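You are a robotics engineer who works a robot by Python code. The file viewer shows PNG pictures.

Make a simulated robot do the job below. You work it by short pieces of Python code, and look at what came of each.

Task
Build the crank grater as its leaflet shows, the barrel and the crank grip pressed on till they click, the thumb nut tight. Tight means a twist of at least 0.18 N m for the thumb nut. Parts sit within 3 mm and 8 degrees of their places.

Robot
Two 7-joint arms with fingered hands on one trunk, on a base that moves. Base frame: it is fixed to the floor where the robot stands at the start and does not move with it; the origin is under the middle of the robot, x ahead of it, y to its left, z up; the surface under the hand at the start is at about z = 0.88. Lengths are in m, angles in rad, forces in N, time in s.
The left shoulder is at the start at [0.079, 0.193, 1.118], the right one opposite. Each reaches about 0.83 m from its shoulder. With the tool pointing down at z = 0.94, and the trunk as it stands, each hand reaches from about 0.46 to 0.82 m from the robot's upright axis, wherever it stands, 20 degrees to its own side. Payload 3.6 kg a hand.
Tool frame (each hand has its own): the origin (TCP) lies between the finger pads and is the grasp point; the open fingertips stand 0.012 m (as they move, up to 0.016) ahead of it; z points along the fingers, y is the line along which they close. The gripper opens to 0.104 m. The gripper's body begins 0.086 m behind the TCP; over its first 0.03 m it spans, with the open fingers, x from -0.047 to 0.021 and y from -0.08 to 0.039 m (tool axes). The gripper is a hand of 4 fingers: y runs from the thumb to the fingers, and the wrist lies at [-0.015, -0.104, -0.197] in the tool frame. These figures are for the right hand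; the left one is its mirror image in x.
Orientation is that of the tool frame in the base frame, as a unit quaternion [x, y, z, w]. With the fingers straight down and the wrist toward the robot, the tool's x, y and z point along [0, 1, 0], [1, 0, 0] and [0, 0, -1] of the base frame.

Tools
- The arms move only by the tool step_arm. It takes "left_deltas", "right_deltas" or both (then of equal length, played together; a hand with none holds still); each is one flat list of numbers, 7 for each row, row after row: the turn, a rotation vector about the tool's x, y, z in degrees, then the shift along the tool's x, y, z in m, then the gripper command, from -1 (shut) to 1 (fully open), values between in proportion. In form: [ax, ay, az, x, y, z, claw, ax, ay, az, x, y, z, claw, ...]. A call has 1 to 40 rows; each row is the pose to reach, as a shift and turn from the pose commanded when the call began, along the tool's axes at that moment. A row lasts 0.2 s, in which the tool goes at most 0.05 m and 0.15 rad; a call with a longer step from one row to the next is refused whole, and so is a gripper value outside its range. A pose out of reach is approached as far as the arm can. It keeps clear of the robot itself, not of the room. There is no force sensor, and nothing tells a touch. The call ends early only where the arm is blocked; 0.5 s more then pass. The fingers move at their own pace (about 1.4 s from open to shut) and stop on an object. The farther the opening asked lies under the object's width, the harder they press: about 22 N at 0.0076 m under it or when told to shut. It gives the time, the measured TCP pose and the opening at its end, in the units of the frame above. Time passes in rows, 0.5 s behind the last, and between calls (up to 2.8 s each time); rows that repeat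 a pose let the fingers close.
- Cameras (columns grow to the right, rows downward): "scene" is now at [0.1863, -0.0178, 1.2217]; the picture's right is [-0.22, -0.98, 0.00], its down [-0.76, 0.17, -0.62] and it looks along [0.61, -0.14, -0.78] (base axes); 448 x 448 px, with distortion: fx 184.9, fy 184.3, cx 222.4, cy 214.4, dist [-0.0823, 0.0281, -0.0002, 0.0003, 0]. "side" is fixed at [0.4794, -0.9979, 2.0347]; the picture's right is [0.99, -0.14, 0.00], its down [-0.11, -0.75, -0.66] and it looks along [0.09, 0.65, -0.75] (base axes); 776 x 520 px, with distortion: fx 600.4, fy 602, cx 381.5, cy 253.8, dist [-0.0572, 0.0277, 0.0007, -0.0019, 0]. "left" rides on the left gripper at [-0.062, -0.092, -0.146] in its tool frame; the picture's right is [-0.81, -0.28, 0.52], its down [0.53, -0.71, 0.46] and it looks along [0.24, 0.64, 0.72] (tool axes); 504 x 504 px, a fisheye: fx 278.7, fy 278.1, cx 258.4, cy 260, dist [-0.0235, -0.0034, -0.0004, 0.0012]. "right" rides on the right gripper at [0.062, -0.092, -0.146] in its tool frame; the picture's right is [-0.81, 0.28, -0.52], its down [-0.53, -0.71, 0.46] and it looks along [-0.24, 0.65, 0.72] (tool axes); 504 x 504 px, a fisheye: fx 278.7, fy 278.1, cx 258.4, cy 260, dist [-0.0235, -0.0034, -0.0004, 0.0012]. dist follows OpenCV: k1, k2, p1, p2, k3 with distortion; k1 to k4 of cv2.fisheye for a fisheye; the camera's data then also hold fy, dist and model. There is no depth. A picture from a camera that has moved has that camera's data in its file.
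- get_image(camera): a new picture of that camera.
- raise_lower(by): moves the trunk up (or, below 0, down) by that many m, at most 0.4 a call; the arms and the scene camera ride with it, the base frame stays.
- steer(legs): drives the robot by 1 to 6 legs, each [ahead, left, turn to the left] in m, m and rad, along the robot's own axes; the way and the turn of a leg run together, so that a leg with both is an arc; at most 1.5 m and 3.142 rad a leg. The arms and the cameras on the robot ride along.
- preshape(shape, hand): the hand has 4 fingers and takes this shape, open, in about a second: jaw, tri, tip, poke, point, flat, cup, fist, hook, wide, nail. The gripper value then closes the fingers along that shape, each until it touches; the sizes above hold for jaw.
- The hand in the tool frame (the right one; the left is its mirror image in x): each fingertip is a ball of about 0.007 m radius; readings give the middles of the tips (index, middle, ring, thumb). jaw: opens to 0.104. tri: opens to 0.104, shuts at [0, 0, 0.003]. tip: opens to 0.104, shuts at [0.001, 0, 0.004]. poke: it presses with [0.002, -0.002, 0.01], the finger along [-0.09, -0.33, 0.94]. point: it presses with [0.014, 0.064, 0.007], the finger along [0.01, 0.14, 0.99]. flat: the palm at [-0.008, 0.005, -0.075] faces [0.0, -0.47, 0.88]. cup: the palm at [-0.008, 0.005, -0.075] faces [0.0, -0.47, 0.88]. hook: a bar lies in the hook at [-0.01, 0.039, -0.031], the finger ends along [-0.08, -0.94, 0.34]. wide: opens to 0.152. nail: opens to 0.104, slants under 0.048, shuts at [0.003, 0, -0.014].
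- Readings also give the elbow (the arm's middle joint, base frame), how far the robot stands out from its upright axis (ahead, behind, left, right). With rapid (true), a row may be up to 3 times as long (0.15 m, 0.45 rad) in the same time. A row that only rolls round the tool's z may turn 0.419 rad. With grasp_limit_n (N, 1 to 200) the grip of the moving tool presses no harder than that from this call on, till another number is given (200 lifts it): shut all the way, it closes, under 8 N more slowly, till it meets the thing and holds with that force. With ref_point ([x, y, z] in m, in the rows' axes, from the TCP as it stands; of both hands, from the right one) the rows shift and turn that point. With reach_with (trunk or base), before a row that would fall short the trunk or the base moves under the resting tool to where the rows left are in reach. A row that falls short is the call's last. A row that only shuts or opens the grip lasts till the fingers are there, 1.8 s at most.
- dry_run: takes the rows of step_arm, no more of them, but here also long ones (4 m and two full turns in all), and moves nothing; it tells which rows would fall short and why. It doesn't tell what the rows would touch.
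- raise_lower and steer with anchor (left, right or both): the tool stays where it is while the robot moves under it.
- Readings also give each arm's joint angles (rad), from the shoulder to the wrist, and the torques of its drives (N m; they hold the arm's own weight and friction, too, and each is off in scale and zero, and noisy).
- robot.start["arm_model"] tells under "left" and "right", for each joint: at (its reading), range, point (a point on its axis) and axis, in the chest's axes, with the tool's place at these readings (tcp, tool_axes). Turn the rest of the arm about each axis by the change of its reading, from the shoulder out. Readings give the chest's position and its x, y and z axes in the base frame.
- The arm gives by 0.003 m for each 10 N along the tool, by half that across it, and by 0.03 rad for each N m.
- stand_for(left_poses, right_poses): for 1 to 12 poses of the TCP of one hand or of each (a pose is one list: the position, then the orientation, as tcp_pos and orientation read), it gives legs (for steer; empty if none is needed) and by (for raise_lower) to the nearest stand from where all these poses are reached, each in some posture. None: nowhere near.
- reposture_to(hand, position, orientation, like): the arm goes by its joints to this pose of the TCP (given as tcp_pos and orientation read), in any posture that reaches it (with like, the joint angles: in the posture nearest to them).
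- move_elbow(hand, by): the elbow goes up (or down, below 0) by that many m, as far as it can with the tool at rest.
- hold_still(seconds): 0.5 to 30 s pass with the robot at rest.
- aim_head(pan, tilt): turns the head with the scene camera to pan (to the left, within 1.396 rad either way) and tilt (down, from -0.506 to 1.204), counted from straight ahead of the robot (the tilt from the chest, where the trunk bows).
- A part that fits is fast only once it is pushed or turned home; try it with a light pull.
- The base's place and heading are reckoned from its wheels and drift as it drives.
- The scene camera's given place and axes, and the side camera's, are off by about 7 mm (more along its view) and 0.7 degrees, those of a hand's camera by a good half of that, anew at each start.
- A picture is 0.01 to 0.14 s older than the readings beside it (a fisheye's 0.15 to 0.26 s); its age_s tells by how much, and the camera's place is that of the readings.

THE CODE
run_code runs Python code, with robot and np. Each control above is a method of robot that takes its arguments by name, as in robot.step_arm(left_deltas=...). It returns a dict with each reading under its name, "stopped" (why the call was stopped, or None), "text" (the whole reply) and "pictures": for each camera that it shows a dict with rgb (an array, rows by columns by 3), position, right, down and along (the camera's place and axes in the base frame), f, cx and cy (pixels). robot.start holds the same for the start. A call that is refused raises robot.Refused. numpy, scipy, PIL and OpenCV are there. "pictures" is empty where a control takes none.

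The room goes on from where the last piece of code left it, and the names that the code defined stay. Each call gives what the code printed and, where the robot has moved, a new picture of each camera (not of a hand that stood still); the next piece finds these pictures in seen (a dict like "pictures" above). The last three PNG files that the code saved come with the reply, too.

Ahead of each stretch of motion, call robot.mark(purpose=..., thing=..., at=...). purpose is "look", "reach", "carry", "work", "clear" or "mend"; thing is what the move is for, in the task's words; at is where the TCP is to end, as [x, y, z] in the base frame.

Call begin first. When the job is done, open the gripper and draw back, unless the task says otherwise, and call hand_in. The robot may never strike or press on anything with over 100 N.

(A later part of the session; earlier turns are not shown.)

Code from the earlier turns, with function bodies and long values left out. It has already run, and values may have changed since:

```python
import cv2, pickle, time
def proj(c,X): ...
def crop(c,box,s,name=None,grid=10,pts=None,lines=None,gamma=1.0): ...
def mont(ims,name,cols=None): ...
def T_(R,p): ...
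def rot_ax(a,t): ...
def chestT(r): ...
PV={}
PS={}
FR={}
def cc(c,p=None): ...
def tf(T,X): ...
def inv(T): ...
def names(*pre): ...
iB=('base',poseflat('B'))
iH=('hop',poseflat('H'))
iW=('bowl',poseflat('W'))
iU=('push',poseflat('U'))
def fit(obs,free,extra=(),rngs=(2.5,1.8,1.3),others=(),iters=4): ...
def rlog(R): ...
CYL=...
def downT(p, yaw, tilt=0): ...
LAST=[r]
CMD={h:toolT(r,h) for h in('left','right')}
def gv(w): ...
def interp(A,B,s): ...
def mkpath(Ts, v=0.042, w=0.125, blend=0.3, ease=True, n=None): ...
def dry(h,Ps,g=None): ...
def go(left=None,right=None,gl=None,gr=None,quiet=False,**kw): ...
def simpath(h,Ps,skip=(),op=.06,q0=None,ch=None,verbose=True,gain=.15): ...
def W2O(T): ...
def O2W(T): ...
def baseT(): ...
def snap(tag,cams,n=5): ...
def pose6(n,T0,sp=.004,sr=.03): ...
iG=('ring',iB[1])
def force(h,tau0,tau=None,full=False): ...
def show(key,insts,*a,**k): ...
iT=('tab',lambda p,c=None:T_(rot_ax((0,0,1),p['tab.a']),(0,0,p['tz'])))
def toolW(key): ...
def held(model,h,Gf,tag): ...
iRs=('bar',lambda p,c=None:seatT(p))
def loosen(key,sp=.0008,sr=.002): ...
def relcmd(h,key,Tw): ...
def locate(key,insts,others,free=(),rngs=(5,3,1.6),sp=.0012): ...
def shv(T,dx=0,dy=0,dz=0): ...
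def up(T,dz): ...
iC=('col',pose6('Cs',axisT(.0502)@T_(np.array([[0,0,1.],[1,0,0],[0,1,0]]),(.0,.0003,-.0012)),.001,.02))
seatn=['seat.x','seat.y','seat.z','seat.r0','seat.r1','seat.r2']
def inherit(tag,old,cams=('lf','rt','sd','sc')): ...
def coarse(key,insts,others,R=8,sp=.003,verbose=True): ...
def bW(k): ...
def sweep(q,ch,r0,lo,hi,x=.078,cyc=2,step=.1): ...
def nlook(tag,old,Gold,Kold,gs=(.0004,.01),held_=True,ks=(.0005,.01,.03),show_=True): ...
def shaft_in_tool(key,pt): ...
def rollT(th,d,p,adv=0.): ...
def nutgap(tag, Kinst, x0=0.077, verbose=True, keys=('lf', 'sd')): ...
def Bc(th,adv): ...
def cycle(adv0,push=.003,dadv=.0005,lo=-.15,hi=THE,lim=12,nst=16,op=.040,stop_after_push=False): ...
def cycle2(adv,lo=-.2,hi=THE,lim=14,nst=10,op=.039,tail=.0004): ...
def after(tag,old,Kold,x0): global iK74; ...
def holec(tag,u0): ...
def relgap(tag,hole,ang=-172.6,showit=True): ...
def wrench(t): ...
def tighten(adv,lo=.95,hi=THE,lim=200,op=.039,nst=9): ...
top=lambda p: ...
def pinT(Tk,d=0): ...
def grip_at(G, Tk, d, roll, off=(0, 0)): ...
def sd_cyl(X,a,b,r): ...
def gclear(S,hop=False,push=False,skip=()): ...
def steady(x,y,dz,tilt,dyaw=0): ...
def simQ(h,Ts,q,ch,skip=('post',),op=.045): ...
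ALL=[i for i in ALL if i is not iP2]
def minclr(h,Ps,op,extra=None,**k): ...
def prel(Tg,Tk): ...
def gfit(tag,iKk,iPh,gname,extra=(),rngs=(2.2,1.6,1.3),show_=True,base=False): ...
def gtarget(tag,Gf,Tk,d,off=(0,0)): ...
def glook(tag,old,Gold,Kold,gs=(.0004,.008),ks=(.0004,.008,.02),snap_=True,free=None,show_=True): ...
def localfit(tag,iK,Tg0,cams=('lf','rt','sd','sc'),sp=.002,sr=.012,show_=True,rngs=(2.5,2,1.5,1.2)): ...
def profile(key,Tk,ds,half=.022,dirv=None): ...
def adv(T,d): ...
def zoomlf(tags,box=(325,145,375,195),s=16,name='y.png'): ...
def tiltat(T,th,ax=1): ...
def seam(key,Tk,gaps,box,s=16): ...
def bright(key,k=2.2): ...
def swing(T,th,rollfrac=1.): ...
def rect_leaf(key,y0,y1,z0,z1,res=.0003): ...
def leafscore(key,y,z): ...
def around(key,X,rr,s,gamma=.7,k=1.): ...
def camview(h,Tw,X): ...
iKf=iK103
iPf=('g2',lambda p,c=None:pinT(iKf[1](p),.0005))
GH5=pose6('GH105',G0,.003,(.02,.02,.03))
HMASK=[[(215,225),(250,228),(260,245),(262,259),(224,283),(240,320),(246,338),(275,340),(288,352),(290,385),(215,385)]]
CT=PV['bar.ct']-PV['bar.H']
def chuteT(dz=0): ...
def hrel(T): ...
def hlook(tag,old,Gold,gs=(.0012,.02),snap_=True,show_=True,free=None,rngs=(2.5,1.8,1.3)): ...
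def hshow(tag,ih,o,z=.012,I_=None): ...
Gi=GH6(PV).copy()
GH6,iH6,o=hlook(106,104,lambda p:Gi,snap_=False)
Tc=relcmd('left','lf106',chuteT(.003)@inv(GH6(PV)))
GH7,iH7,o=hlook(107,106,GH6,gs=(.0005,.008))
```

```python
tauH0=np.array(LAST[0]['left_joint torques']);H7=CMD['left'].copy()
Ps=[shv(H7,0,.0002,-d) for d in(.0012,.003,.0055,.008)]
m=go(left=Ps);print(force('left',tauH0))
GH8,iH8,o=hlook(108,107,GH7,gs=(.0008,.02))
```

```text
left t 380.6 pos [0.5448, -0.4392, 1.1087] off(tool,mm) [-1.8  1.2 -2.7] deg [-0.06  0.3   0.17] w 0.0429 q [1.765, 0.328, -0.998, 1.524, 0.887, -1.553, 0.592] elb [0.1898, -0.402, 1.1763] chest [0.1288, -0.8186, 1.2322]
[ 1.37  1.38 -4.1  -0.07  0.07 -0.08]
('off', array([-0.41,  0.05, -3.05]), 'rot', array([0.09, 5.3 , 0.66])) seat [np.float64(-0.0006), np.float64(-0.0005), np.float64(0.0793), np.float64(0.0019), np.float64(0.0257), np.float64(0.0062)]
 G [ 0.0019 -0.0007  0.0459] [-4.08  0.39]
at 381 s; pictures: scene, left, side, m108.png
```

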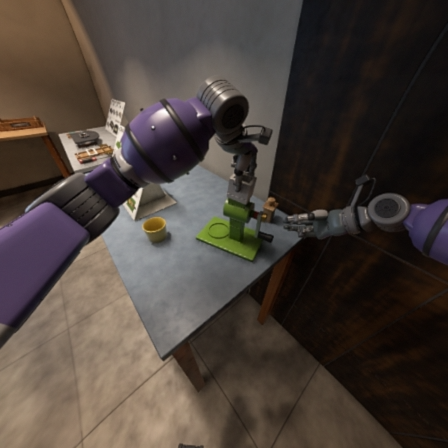

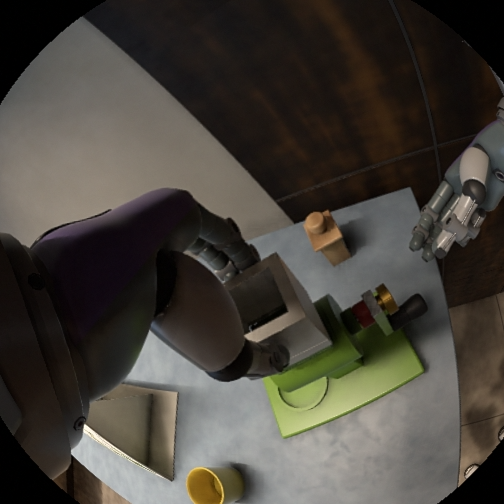

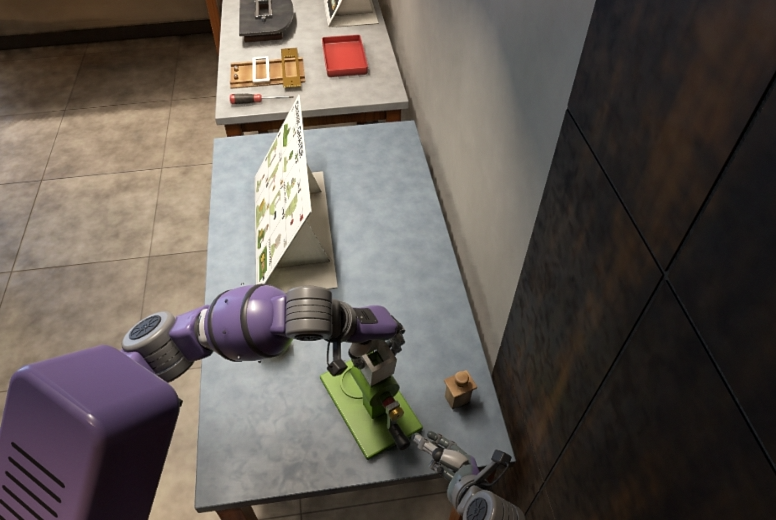

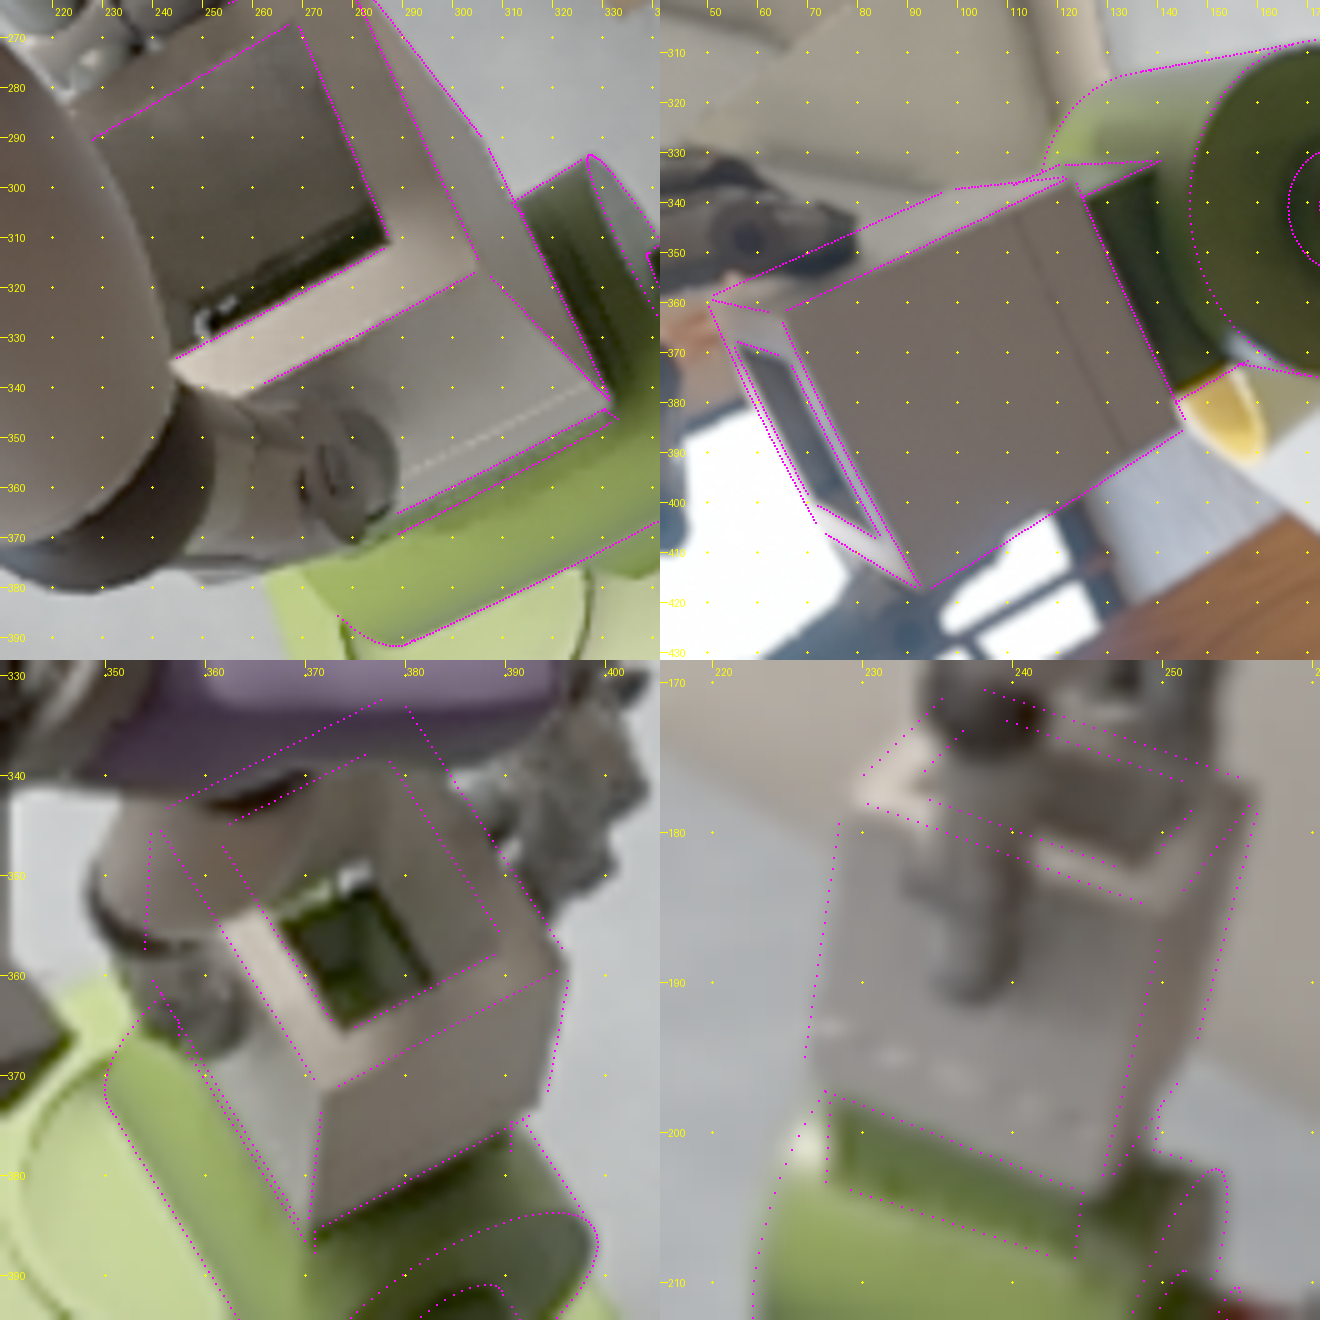

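```python
robot.mark(purpose='mend',thing='hopper',at=[.553,-.437,1.1])
def chute0(dz=0,dx=0): return baseT()@T_(rot_ax((0,0,1),.003),(-.0003+dx,-.0004,.0786+PV['bar.H']+CT+dz))
Gavg=GH7(PV)
def hcmd(Tw,ref=107,base=None): return H7@inv(toolW('lf107'))@Tw
Tt=hcmd(chute0(-.0055,-.0005)@inv(Gavg));print((inv(W2O(baseT()))@CMD['left'])[:3,3],(inv(W2O(baseT()))@Tt)[:3,3])
m=go(left=mkpath([CMD['left'],Tt],n=5));print(force('left',tauH0))
GH9,iH9,o=hlook(109,108,GH8,gs=(.002,.05))
```

```text
[ 0.0034 -0.002   0.2263] [-0.0037 -0.0014  0.2263]
left t 381.8 pos [0.5436, -0.4327, 1.1047] off(tool,mm) [-2.5  1.6  1.4] deg [-0.03  0.27  0.07] w 0.0425 q [1.745, 0.347, -0.972, 1.511, 0.916, -1.529, 0.571] elb [0.1861, -0.4017, 1.1728] chest [0.1291, -0.8184, 1.2322]
[ 2.19  2.29  0.06 -0.11  0.26 -0.13]
('off', array([-0.62,  0.06, -7.54]), 'rot', array([ 0.26, -3.36,  0.43])) seat [np.float64(-0.0006), np.float64(-0.0006), np.float64(0.0792), np.float64(-0.0026), np.float64(0.0238), np.float64(0.0071)]
 G [-0.0028 -0.0003  0.0466] [2.2  0.03]
at 382 s; pictures: scene, left, side, m109.png
```

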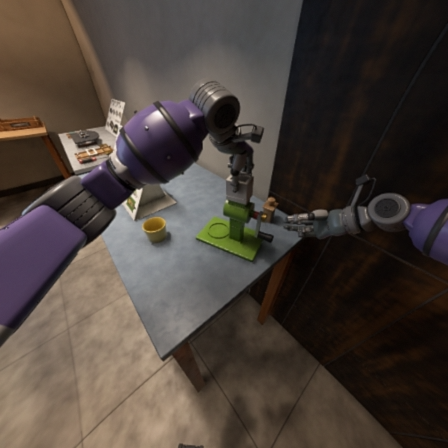

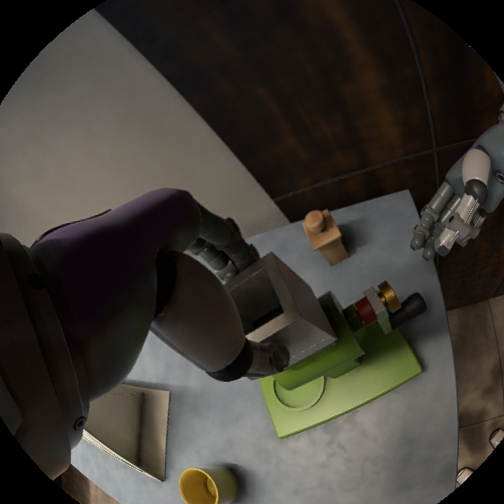

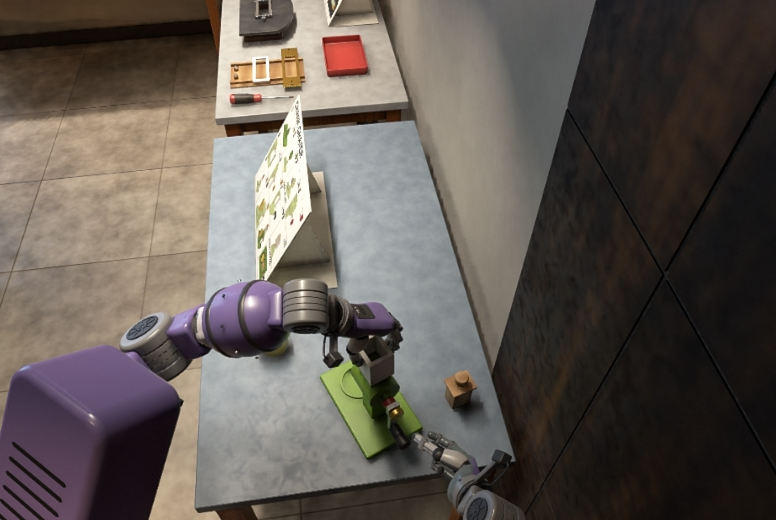

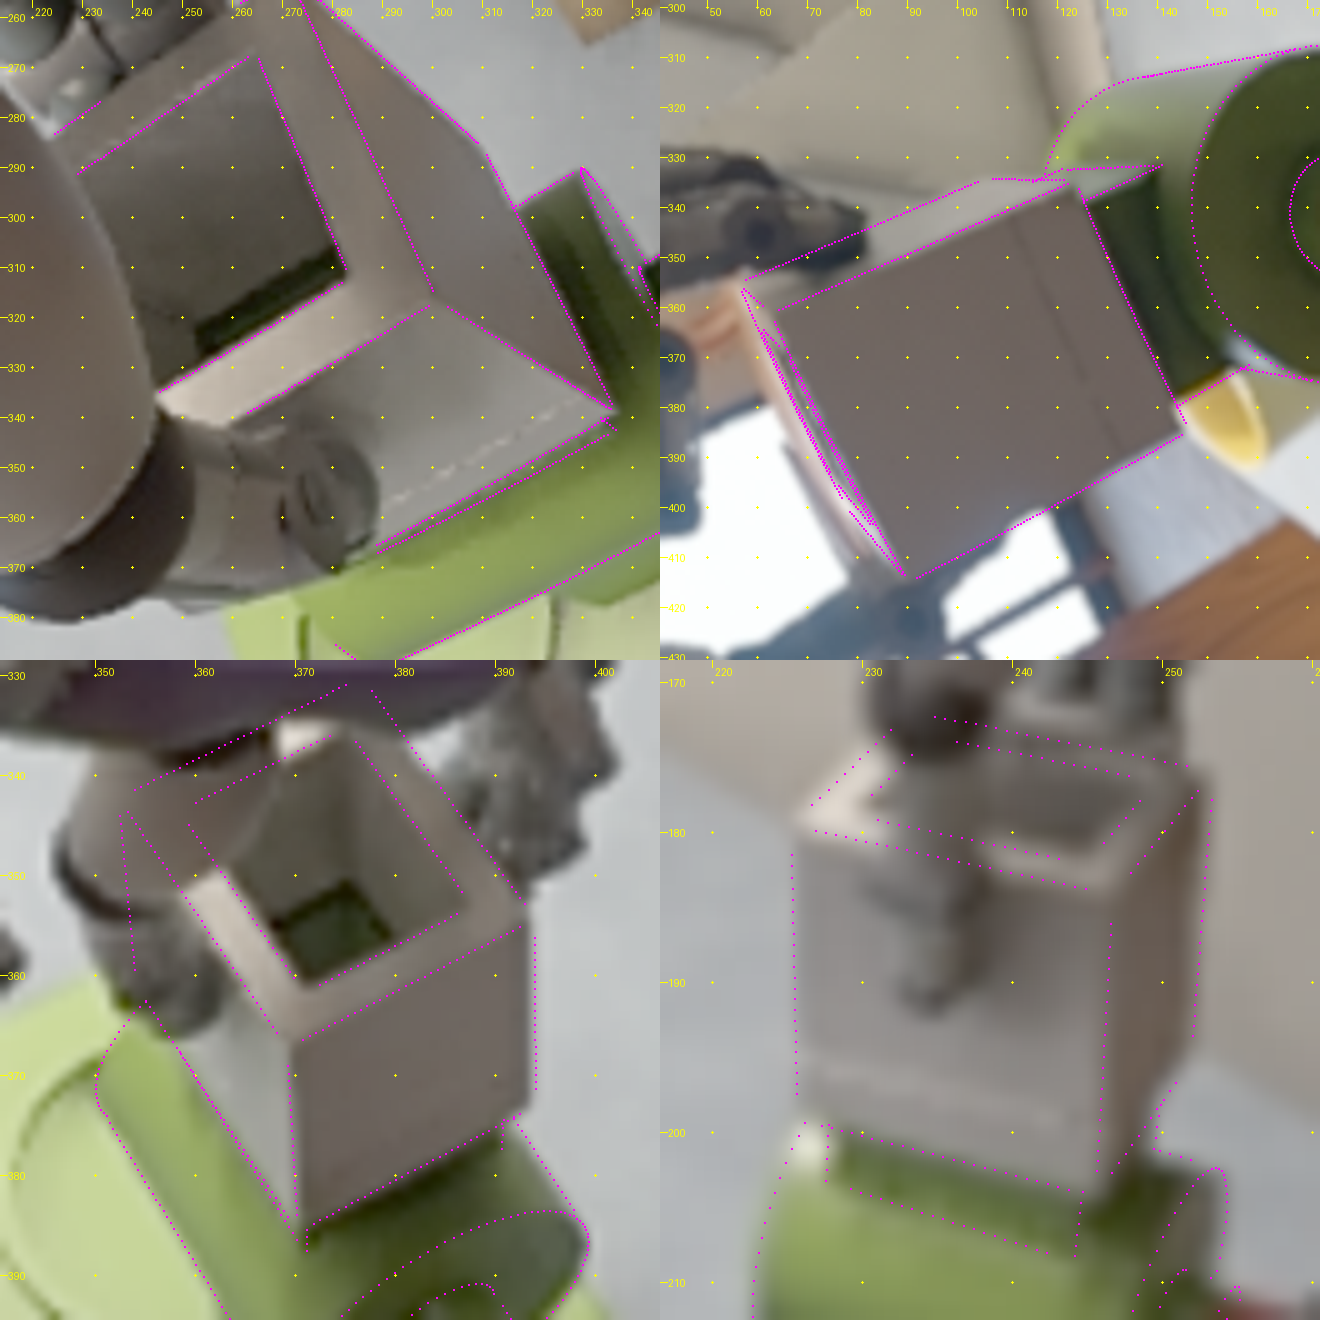

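```python
robot.mark(purpose='work',thing='hopper',at=[.553,-.437,1.096])
tauH1=np.array(LAST[0]['left_joint torques'])
T1=hcmd(chute0(-.008,.0012)@inv(Gavg));T2=hcmd(chute0(-.018,.0012)@inv(Gavg))
m=go(left=[interp(CMD['left'],T1,.5),T1,interp(T1,T2,.35),interp(T1,T2,.7),T2],grasp_limit_n=200);print(force('left',tauH1),force('left',tauH0))
GH10,iH10,o=hlook(110,109,GH7,gs=(.002,.05))
```

```text
left t 382.9 pos [0.5421, -0.4336, 1.0986] off(tool,mm) [-1.2 -0.1 -5.1] deg [-0.29  0.31  0.07] w 0.0407 q [1.728, 0.351, -0.977, 1.525, 0.902, -1.518, 0.579] elb [0.1842, -0.4014, 1.1689] chest [0.1286, -0.8188, 1.2323]
[-2.5  -2.07 -7.78  0.04 -0.35  0.06] [-0.27  0.21 -7.77 -0.07 -0.09 -0.07]
('off', array([ -0.93,   0.33, -14.13]), 'rot', array([ 0.04, -0.64, -0.12])) seat [np.float64(-0.0006), np.float64(-0.0005), np.float64(0.0791), np.float64(0.0022), np.float64(0.0207), np.float64(0.0067)]
 G [-0.0007 -0.0008  0.0456] [-0.28  0.25]
at 383 s; pictures: scene, left, side, m110.png
```

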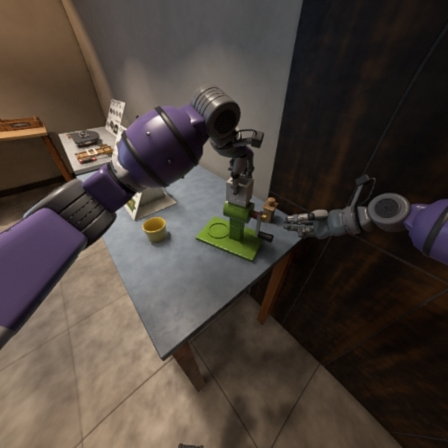

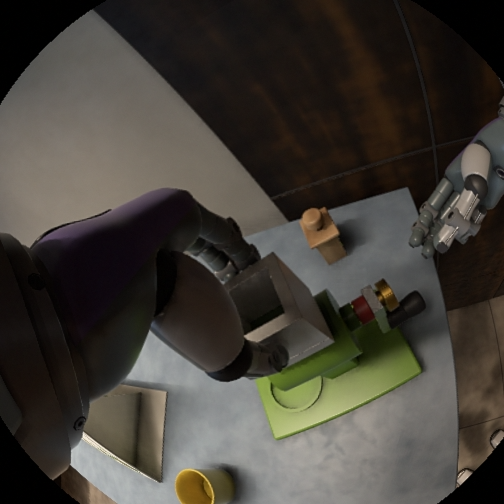

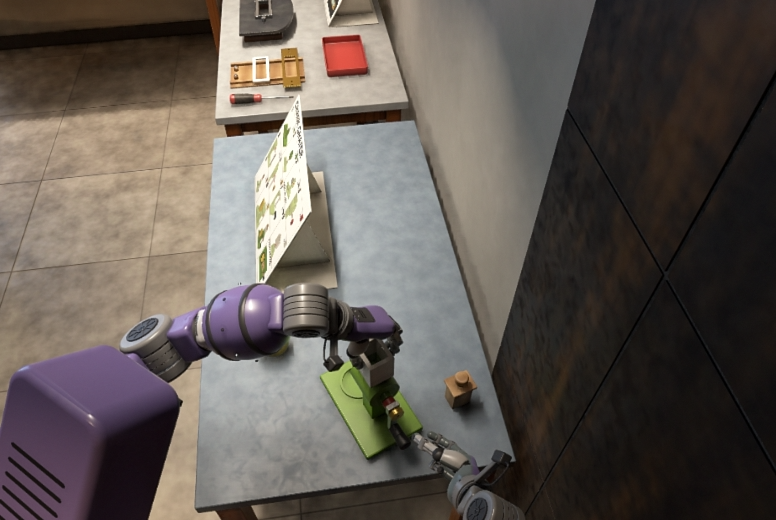

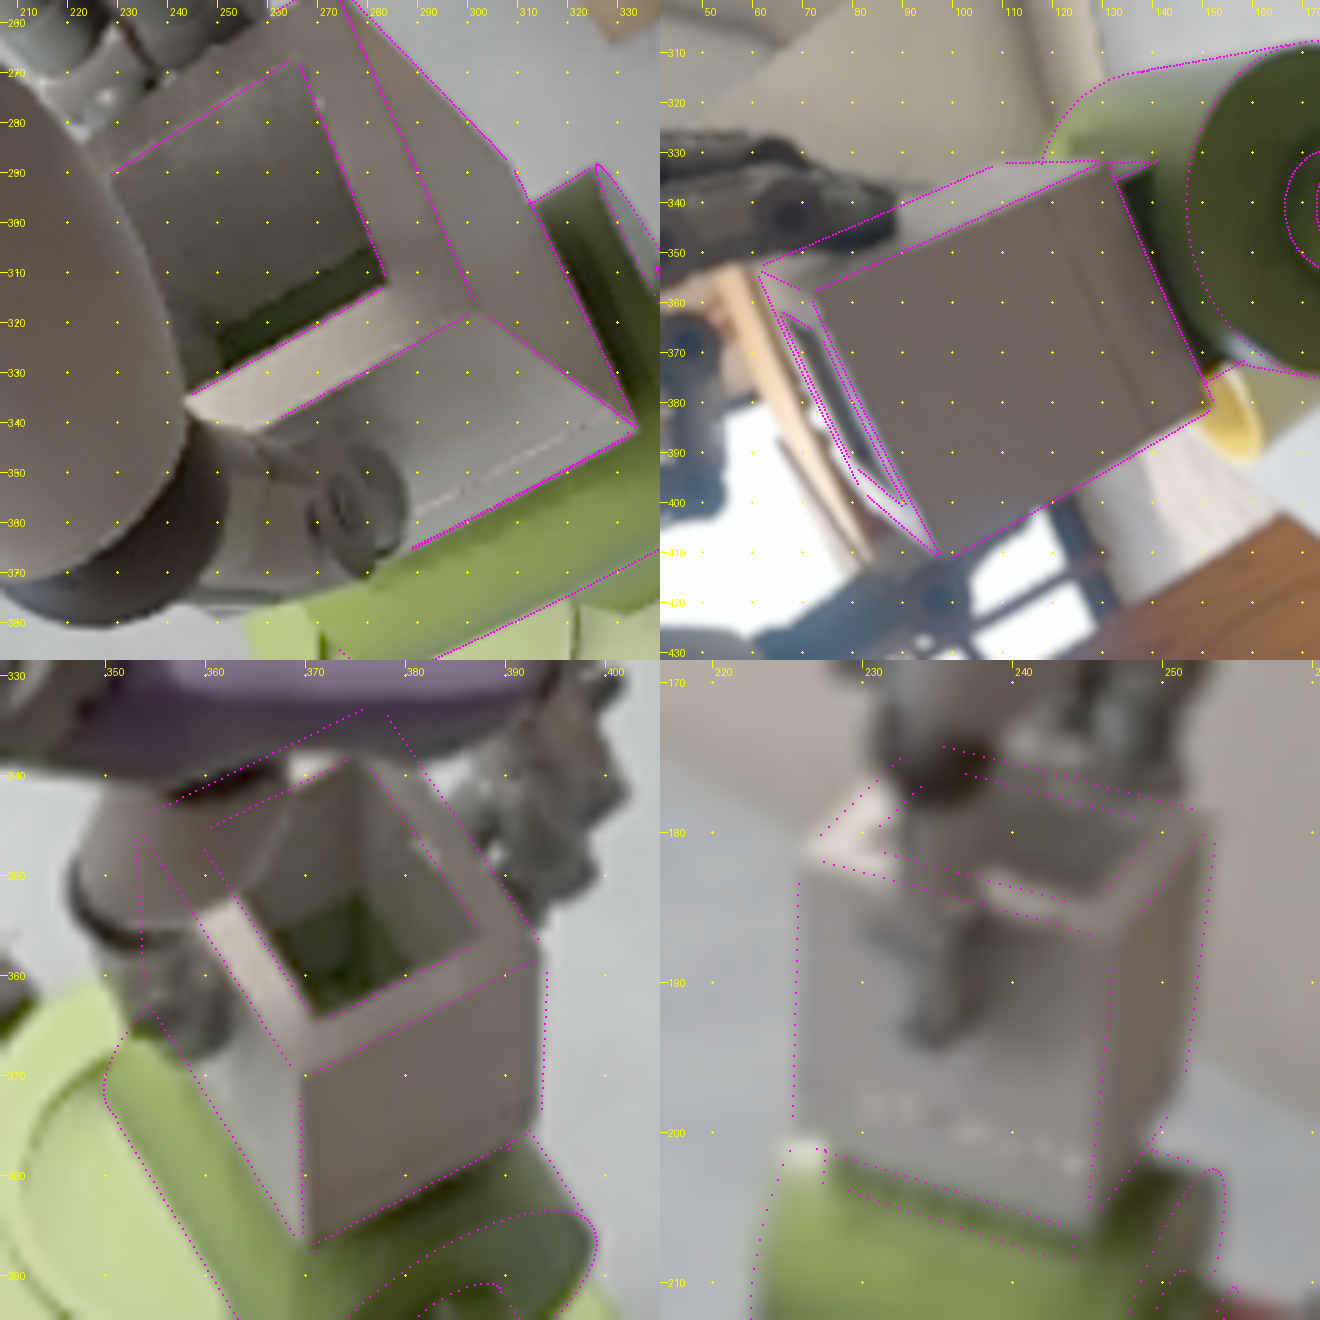

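```python
T10=CMD['left'].copy()
m=go(left=[up(T10,-d) for d in(.003,.006,.0085,.010)]);print(force('left',tauH0),m['left_fingertips'])
GH11,iH11,o=hlook(111,110,GH10,gs=(.002,.03),show_=False)
def regis(k1,k2,box):
    a=cv2.cvtColor(np.clip(FR[k1]['rgb'],0,255).astype(np.float32),cv2.COLOR_RGB2GRAY);b=cv2.cvtColor(np.clip(FR[k2]['rgb'],0,255).astype(np.float32),cv2.COLOR_RGB2GRAY)
    x0,y0,x1,y1=box;W=np.array([[1,0,x0],[0,1,y0]],np.float32)
    try: c,W=cv2.findTransformECC(a[y0:y1,x0:x1].copy(),b,W,cv2.MOTION_TRANSLATION,(3,100,1e-6),None,3)
    except Exception as e: return None
    return (W[:,2]-[x0,y0]).round(2),round(c,3)
for t in(104,107,108,109,111): print(t,'rt nut',regis('rt110',f'rt{t}',(190,318,228,362)),'barrel',regis('rt110',f'rt{t}',(150,303,185,330)),'plate',regis('rt110',f'rt{t}',(160,262,210,300)),'| sd grip',regis('sd110',f'sd{t}',(385,420,412,452)),'nut',regis('sd110',f'sd{t}',(382,396,404,420)))
```

```text
left t 384.0 pos [0.5424, -0.4334, 1.0977] off(tool,mm) [ -1.1   0.3 -14.2] deg [-0.67  0.16 -0.02] w 0.0416 q [1.721, 0.351, -0.974, 1.522, 0.895, -1.506, 0.578] elb [0.1843, -0.404, 1.1635] chest [0.1269, -0.8195, 1.2318]
[  2.93  -0.31 -23.23   0.03   0.11  -0.06] [[-0.0089, 0.0302, 0.0042], [0.0086, 0.0302, 0.0031], [0.0245, -0.0038, -0.0667], [-0.0004, -0.0289, 0.0035]]
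('off', array([ -0.93,   0.42, -14.21]), 'rot', array([-0.15, -0.9 , -0.26])) seat [np.float64(-0.0006), np.float64(-0.0004), np.float64(0.079), np.float64(0.0026), np.float64(0.0168), np.float64(0.0078)]
 G [-0.0006 -0.001   0.0446] [-0.08  0.78]
104 rt nut (array([ 3.03, -0.61]), 0.983) barrel (array([1.02, 0.05]), 0.989) plate (array([0.02, 0.22]), 0.997) | sd grip (array([ 0.06, -0.18]), 0.861) nut (array([0.54, 1.25]), 0.818)
107 rt nut (array([ 2.65, -0.57]), 0.988) barrel (array([0.43, 0.09]), 0.995) plate (array([-0.17,  0.17]), 0.997) | sd grip (array([-0.43,  0.57]), 0.975) nut (array([0.45, 1.52]), 0.958)
108 rt nut (array([-0.2 ,  0.29]), 0.997) barrel (array([-0.32,  0.02]), 0.999) plate (array([-0.22, -0.15]), 0.998) | sd grip (array([-0.34,  0.34]), 0.984) nut (array([-0.18,  0.28]), 0.946)
109 rt nut (array([ 0.18, -0.01]), 0.997) barrel (array([-0.06,  0.04]), 1.0) plate (array([-0.07,  0.06]), 0.998) | sd grip (array([-0.11,  0.09]), 0.997) nut (array([0.17, 0.19]), 0.994)
111 rt nut (array([-1.31, -1.04]), 0.997) barrel (array([-0.68, -1.21]), 0.999) plate (array([-0.36, -0.79]), 0.995) | sd grip (array([-0.07, -0.04]), 0.996) nut (array([-0.05, -0.18]), 0.997)
at 384 s; pictures: scene, side
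```

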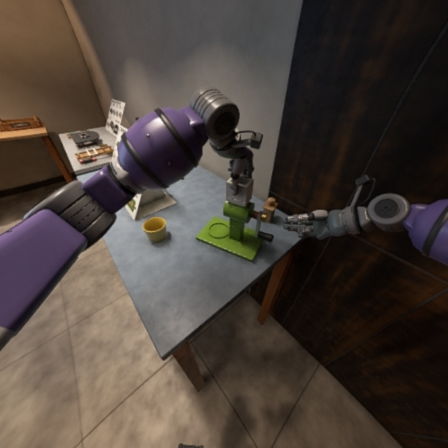

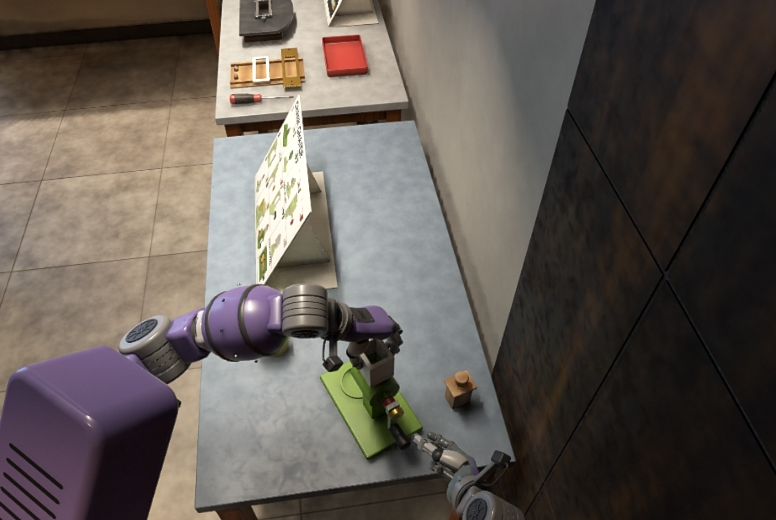

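```python
ch=O2W(chestT(LAST[0]));qr=np.array(LAST[0]['right_joint angles']);ql=np.array(LAST[0]['left_joint angles'])
CYL['hop']=(.553,-.437,.04,1.116)
for y0 in(1.25,1.35,1.45):
    Tu=downT((PV['U.x'],PV['U.y'],.971),y0);Tc=downT((.553,-.437,1.138),y0-1.475)
    q,r1=simQ('right',[up(Tu,.05),Tu],qr,ch,skip=('post','push'))
    Tm=interp(Tu,Tc,.45);Tm[2,3]=1.215
    q,r2=simQ('right',[up(Tu,.1),Tm,up(Tc,.082),Tc],q,ch,skip=('post','push','hop'));print('push',y0,r1,r2,q.round(2))
Xh=tf(chuteT(),np.array([[-.03,-.025,.048],[.03,-.025,.048],[0,0,.15],[0,0,-.1]]))
for p,hd,tl in(((.42,-.36,1.08),.3,.3),((.42,-.36,1.1),.5,.5),((.40,-.33,1.1),.3,.5),((.40,-.33,1.12),.1,.3),((.42,-.34,1.14),.3,.2),((.38,-.30,1.1),.1,.4),((.40,-.33,1.15),.3,.3)):
    T=downT(p,hd,tl);c,uv=camview('left',T,Xh);q,r_=simQ('left',[up(O2W(CMD['left']),.06),T],ql,ch,skip=('hop','post'));print(p,hd,tl,'cam',tf(inv(baseT()),c).round(3),uv.round(0).tolist(),r_)
```

```text
push 1.25 (0.0, 0.42, 0.19, (0.047, 'hop')) (0.0, 0.18, 0.4, (0.057, 'wall')) [ 2.41 -0.16 -2.03  0.88  1.62 -1.68  1.86]
push 1.35 (0.001, 0.16, 0.22, (0.055, 'wall')) (0.06, 0.0, 0.36, (0.059, 'wall')) [ 2.21 -0.4  -1.57  0.03  1.14 -1.67  1.23]
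push 1.45 (0.012, 0.24, 0.26, (0.047, 'wall')) (0.062, 0.0, 0.32, (0.064, 'wall')) [ 2.21 -0.4  -1.57  0.03  1.16 -1.63  1.14]
(0.42, -0.36, 1.08) 0.3 0.3 cam [-0.068 -0.231  0.314] [[313.0, 165.0], [369.0, 128.0], [265.0, 44.0], [384.0, 254.0]] (0.0, 0.44, 0.23, (0.146, 'bowl'))
(0.42, -0.36, 1.1) 0.5 0.5 cam [-0.039 -0.238  0.306] [[352.0, 194.0], [413.0, 159.0], [311.0, 69.0], [426.0, 290.0]] (0.0, 0.33, 0.29, (0.161, 'bowl'))
(0.4, -0.33, 1.1) 0.3 0.5 cam [-0.104 -0.259  0.306] [[361.0, 175.0], [408.0, 145.0], [318.0, 70.0], [423.0, 269.0]] (0.0, 0.45, 0.35, (0.143, 'bowl'))
(0.4, -0.33, 1.12) 0.1 0.3 cam [-0.131 -0.246  0.354] [[336.0, 181.0], [375.0, 149.0], [292.0, 79.0], [386.0, 255.0]] (0.0, 0.44, 0.24, (0.165, 'bowl'))
(0.42, -0.34, 1.14) 0.3 0.2 cam [-0.085 -0.212  0.387] [[361.0, 204.0], [410.0, 169.0], [324.0, 80.0], [403.0, 267.0]] (0.0, 0.44, 0.23, (0.186, 'leaf'))
(0.38, -0.3, 1.1) 0.1 0.4 cam [-0.169 -0.264  0.321] [[352.0, 154.0], [387.0, 128.0], [308.0, 64.0], [403.0, 239.0]] (0.0, 0.46, 0.33, (0.136, 'bowl'))
(0.4, -0.33, 1.15) 0.3 0.3 cam [-0.103 -0.239  0.384] [[375.0, 203.0], [419.0, 172.0], [340.0, 92.0], [416.0, 270.0]] (0.0, 0.43, 0.2, (0.185, 'leaf'))
at 384 s; pictures: none, as the robot has not moved
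```

```python
def leanT(p,hd,tx=0,ty=0): return downT(p,hd,tx)@T_(rot_ax((0,1,0),ty),(0,0,0))
for y0,tx,ty in((1.1,0,0),(1.2,0,0),(1.2,.06,0),(1.3,.06,0),(1.3,0,.1),(1.3,0,-.1),(1.25,.05,-.06),(1.25,.05,.06)):
    Tu=leanT((PV['U.x'],PV['U.y'],.971),y0,tx,ty);Tc=leanT((.553,-.437,1.138),y0-1.475,tx,ty)
    q,r1=simQ('right',[up(Tu,.05),Tu],qr,ch,skip=('post','push'));q1=q
    Tm=interp(Tu,Tc,.45);Tm[2,3]=1.215;Ta=interp(Tu,Tc,.08);Ta[2,3]=1.07
    q,r2=simQ('right',[up(Tu,.02),Ta,Tm,up(Tc,.082)],q,ch,skip=('post','push','hop'));q2=q;q,r3=simQ('right',[Tc],q,ch,skip=('post','push','hop'));print(y0,tx,ty,r1,q1.round(2),r2,q2.round(2),r3[:2])
```

```text
1.1 0 0 (0.0, 0.57, 0.15, (0.032, 'hop')) [ 1.93  0.22 -1.76  0.61  1.69 -0.78  0.04] (0.001, 0.0, 0.33, (0.062, 'wall')) [ 2.37 -0.4  -1.82  0.24  1.38 -1.91  1.57] (0.0, 0.11)
1.2 0 0 (0.0, 0.48, 0.18, (0.042, 'hop')) [ 1.9   0.19 -1.69  0.52  1.76 -0.81 -0.18] (0.0, 0.12, 0.31, (0.063, 'wall')) [ 2.47 -0.28 -2.01  0.53  1.65 -1.82  1.64] (0.0, 0.19)
1.2 0.06 0 (0.0, 0.65, 0.16, (0.045, 'hop')) [ 1.9   0.28 -1.71  0.68  1.7  -0.72 -0.08] (0.0, 0.11, 0.31, (0.065, 'wall')) [ 2.47 -0.29 -2.01  0.57  1.6  -1.82  1.67] (0.0, 0.17)
1.3 0.06 0 (0.0, 0.55, 0.19, (0.056, 'hop')) [ 1.88  0.25 -1.62  0.58  1.79 -0.77 -0.31] (0.0, 0.19, 0.34, (0.066, 'wall')) [ 2.51 -0.21 -1.99  0.73  1.6  -1.76  1.68] (0.0, 0.23)
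1.3 0 0.1 (0.011, 0.04, 0.3, (0.049, 'wall')) [ 1.86  0.02 -1.48  0.07  1.93 -0.97 -0.63] (0.048, 0.0, 0.33, (0.056, 'wall')) [ 2.37 -0.4  -1.57  0.03  1.2  -1.74  1.27] (0.067, 0.0)
1.3 0 -0.1 (0.0, 0.55, 0.16, (0.04, 'hop')) [ 1.91  0.21 -1.71  0.59  1.71 -0.79 -0.23] (0.001, 0.0, 0.34, (0.071, 'wall')) [ 2.39 -0.4  -1.9   0.24  1.47 -1.86  1.35] (0.0, 0.15)
1.25 0.05 -0.06 (0.0, 0.66, 0.16, (0.042, 'hop')) [ 1.91  0.27 -1.72  0.69  1.68 -0.73 -0.11] (0.0, 0.06, 0.29, (0.069, 'wall')) [ 2.44 -0.34 -2.01  0.43  1.58 -1.84  1.52] (0.0, 0.14)
1.25 0.05 0.06 (0.0, 0.48, 0.2, (0.054, 'wall')) [ 1.87  0.23 -1.6   0.51  1.83 -0.8  -0.31] (0.0, 0.22, 0.36, (0.061, 'wall')) [ 2.53 -0.18 -1.99  0.8   1.62 -1.74  1.78] (0.0, 0.26)
at 384 s; pictures: none, as the robot has not moved
```

```python
L0=CMD['left'];Lu=up(L0,.0125);Lo=up(Lu,.042)
robot.mark(purpose='clear',thing='hopper',at=[float(v) for v in O2W(Lo)[:3,3].round(3)])
m=go(left=[up(L0,.006),Lu,Lu,Lu,Lu,up(Lu,.006),up(Lu,.022),Lo],gl=[-1,-1,gv(.056),gv(.068)]+[gv(.07)]*4)
GH12,iH12,o=hlook(112,111,None,free=iH11[1](PV),gs=(.002,.03))
for t in(104,107,109,111,112): print(t,'rt nut',regis('rt110',f'rt{t}',(190,318,228,362)),'plate',regis('rt110',f'rt{t}',(160,262,210,300)),'| sd nut',regis('sd110',f'sd{t}',(382,396,404,420)))
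```

```text
left t 386.9 pos [0.5432, -0.4347, 1.1389] off(tool,mm) [-2.6  0.6 -0.8] deg [0.06 0.2  0.07] w 0.0706 q [1.803, 0.319, -0.939, 1.477, 0.942, -1.585, 0.557] elb [0.1978, -0.4072, 1.1897] chest [0.1284, -0.8188, 1.2319]
('off', array([ -0.62,  -0.22, -14.16]), 'rot', array([-0.13, -0.96, -0.34])) seat [np.float64(-0.0006), np.float64(-0.0005), np.float64(0.079), np.float64(0.0017), np.float64(0.0151), np.float64(0.0068)]
104 rt nut (array([ 3.03, -0.61]), 0.983) plate (array([0.02, 0.22]), 0.997) | sd nut (array([0.54, 1.25]), 0.818)
107 rt nut (array([ 2.65, -0.57]), 0.988) plate (array([-0.17,  0.17]), 0.997) | sd nut (array([0.45, 1.52]), 0.958)
109 rt nut (array([ 0.18, -0.01]), 0.997) plate (array([-0.07,  0.06]), 0.998) | sd nut (array([0.17, 0.19]), 0.994)
111 rt nut (array([-1.31, -1.04]), 0.997) plate (array([-0.36, -0.79]), 0.995) | sd nut (array([-0.05, -0.18]), 0.997)
112 rt nut (array([-0.52,  0.5 ]), 0.997) plate (array([0.05, 0.03]), 0.999) | sd nut (array([-0.21, -0.05]), 0.968)
at 387 s; pictures: scene, left, side, m112.png
```

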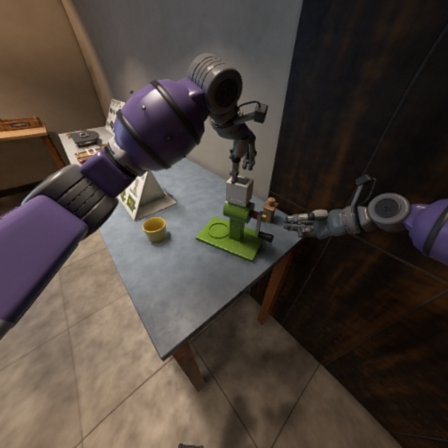

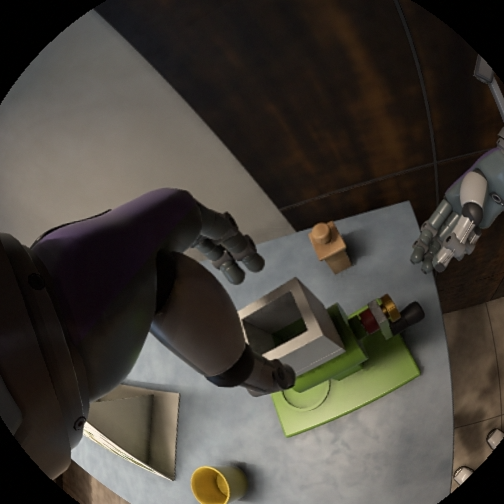

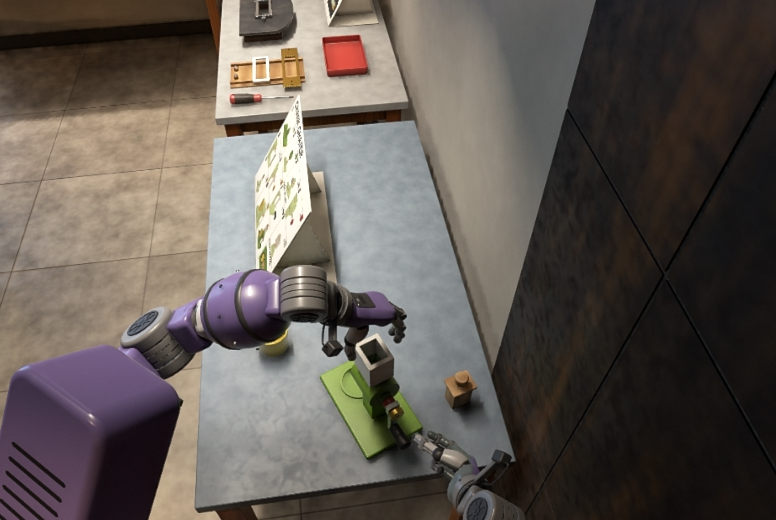

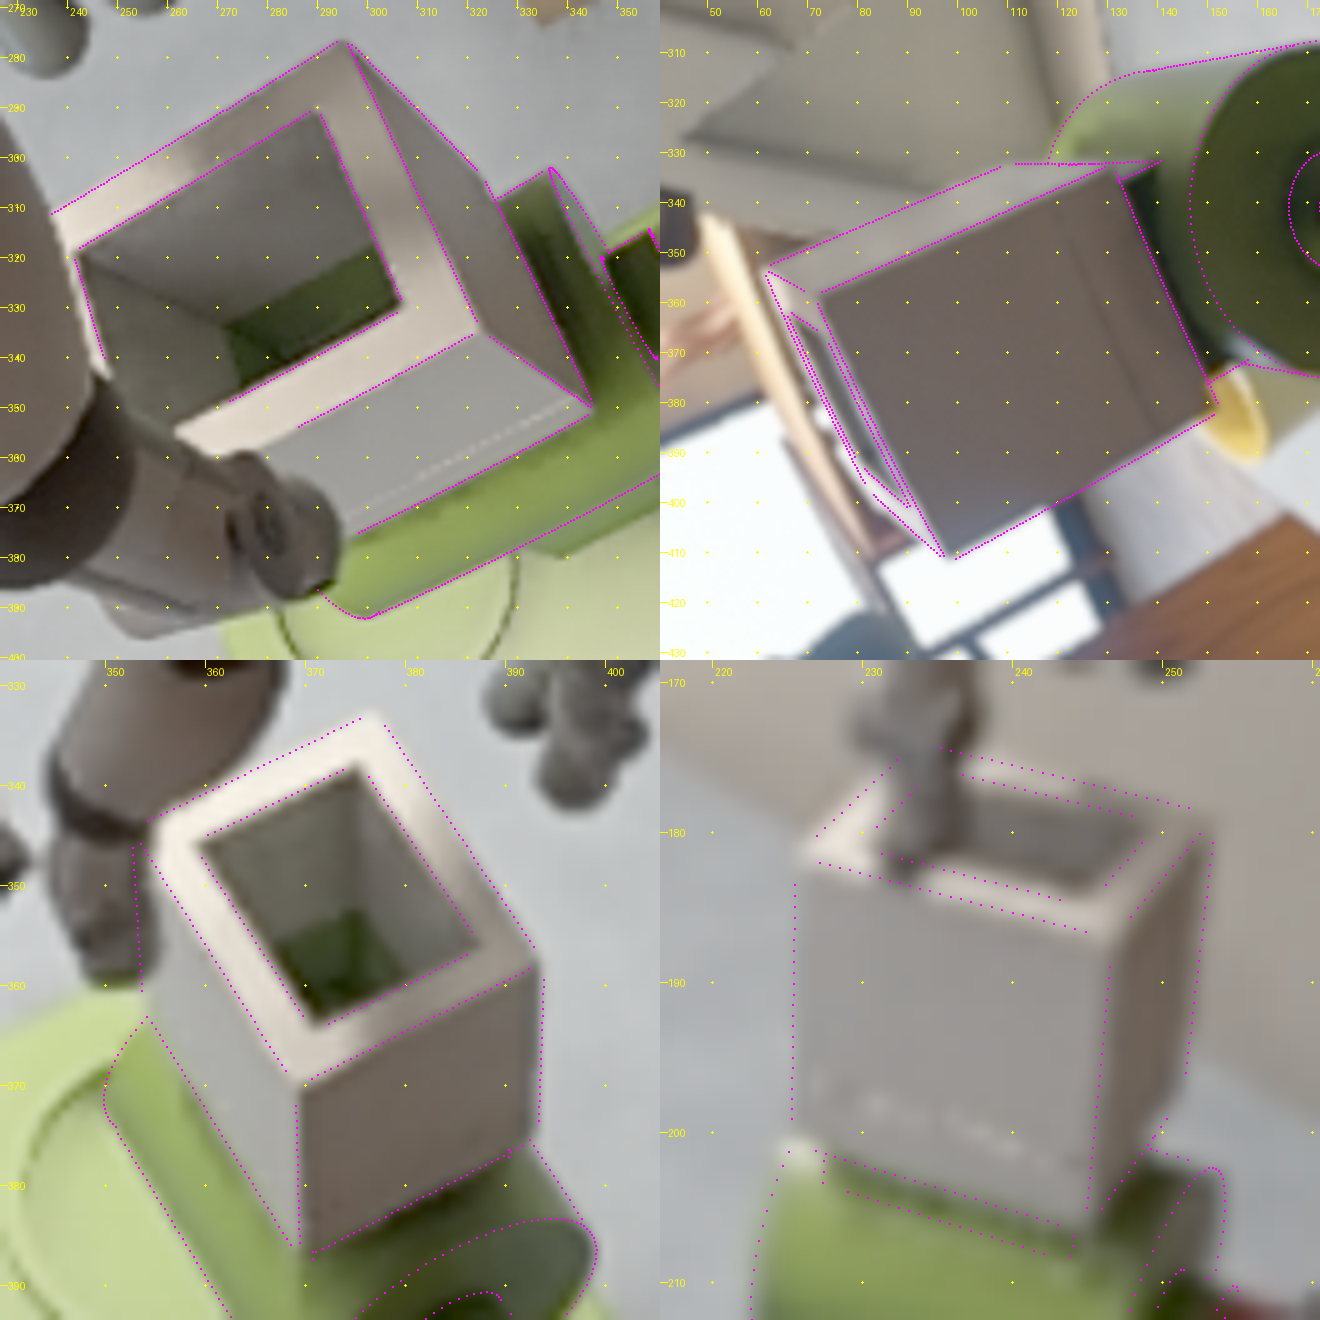

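```python
Thop=iH12[1](PV).copy();iHs=('hop',lambda p,c=None:Thop);ALL=[iHs if i is iH else i for i in ALL]
UY,UX,UYl=1.27,.06,.02
Tu=W2O(leanT((PV['U.x'],PV['U.y'],.971),UY,UX,UYl));R0=CMD['right']
Rm=interp(R0,Tu,.65);Rm[:3,3]=R0[:3,3]+(Tu[:3,3]-R0[:3,3])*.6;Rm[2,3]=1.035
PR=mkpath([R0,Rm,up(Tu,.036)],v=.035)
Lw=W2O(downT((.41,-.35,1.10),.4,.35));L0=CMD['left'];Lm=interp(L0,Lw,.5);Lm[2,3]=1.15
PL=mkpath([L0,Lm,Lw],n=len(PR))
simpath('right',PR,gain=0,op=.046,skip=('post','grip'));simpath('left',PL,gain=0,op=.07,skip=('post',))
print(minclr('right',PR,.046,hop=True),minclr('left',PL,.07,hop=True))
if dry('right',PR) and dry('left',PL):
    robot.mark(purpose='reach',thing='pusher',at=[.728,-.435,.971])
    m=go(right=PR,left=PL,gr=gv(.046));snap(113,['left','right','scene','side'],n=7)
```

```text
right 19 rows; err 0.0 lim (0.62, 4, 18) {'push': (0.017, 12, 18)} end q [ 1.94  0.28 -1.64  0.65  1.78 -0.81 -0.22] elbow [ 0.54  -0.794  1.215]
left 19 rows; err 0.0 lim (0.43, 6, 0) {'hop': (0.011, 10, 0)} end q [ 1.34  0.97 -0.7   2.08  0.89 -1.16  0.56] elbow [-0.019 -0.365  1.129]
[(0.036, 'shaft', 3, 5), (0.037, 'shaft', 3, 4), (0.038, 'shaft', 3, 3)] [(0.01, 'hopper', 1, 1), (0.011, 'hopper', 1, 0), (0.011, 'hopper', 1, 2)]
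dry: every row is in reach
dry: every row is in reach
left t 391.3 pos [0.4046, -0.3449, 1.1001] off(tool,mm) [-2.2  0.7  0. ] deg [0.23 0.13 0.17] w 0.0706 q [1.356, 0.962, -0.707, 2.075, 0.892, -1.168, 0.567] elb [-0.0159, -0.3653, 1.1288] chest [0.1296, -0.8171, 1.2317]
right t 391.3 pos [0.7156, -0.4364, 1.0073] off(tool,mm) [ 3.1 -0.1 -0.4] deg [ 0.25 -0.04  0.08] w 0.0456 q [1.951, 0.295, -1.644, 0.682, 1.765, -0.815, -0.194] elb [0.5418, -0.7962, 1.2157] chest [0.1296, -0.8171, 1.2317]
at 391 s; pictures: scene, right, left, side
```

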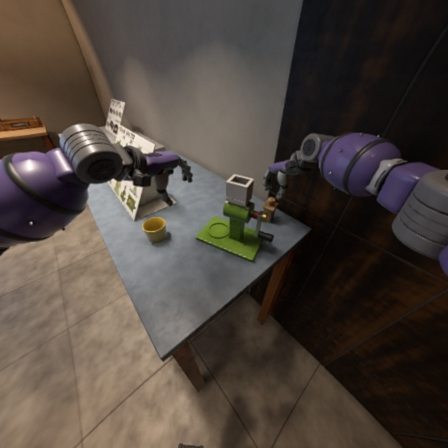

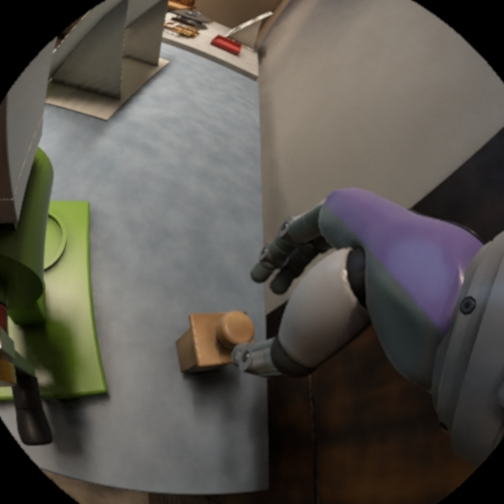

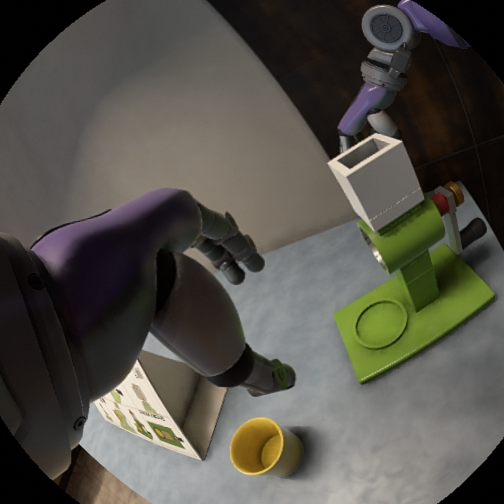

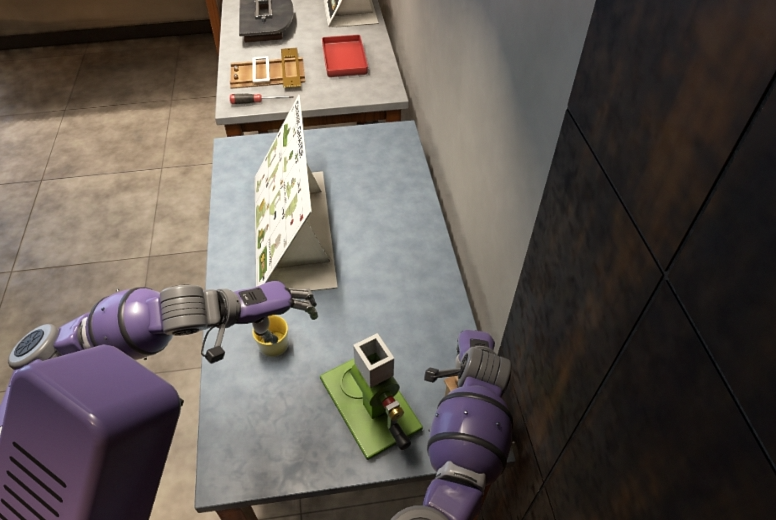

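```python
inherit(113,112,('sd','sc'));o=[iRs,iB,iG,iC,iKf,iPf,iU,iHs,iW]
coarse('lf113',[iB,iW],o);locate('lf113',[iRs,iB,iG,iT,iHs,iW],o,rngs=(2.5,2,1.5),sp=.003)
FR['rt113']['mask']=FR['rt113']['mask'][:1]+[[(229,355),(233,346),(243,341),(275,336),(275,378),(235,375)]]
coarse('rt113',[iU,iB],o);locate('rt113',[iB,iT,iU,iRs,iHs],o,rngs=(2.5,2,1.5),sp=.003)
print('pusher in tool',(inv(toolW('rt113'))@iU[1](PV,None)).round(4))
print('knob in tool',tf(inv(toolW('rt113'))@iU[1](PV,None),np.array([0,0,.088])).round(4))
mont([show('rt113',[iU],(165,295,270,385),8,others=o,gamma=.6),crop(FR['rt113'],(165,295,270,385),8,gamma=.6),show('rt103',[iU],(45,130,175,235),6.5,others=o,gamma=.6),crop(FR['rt103'],(45,130,175,235),6.5,gamma=.5)],'m113.png',2)
```

```text
lf113 coarse [0.099 1.    0.25 ]
rt113 coarse [0.084 2.5   1.75 ]
pusher in tool [[-0.835   0.5497  0.0245 -0.0056]
 [ 0.5501  0.8329  0.06   -0.0073]
 [ 0.0125  0.0636 -0.9979  0.1272]
 [ 0.      0.      0.      1.    ]]
knob in tool [-0.0034 -0.002   0.0394]
at 391 s; pictures: m113.png
```

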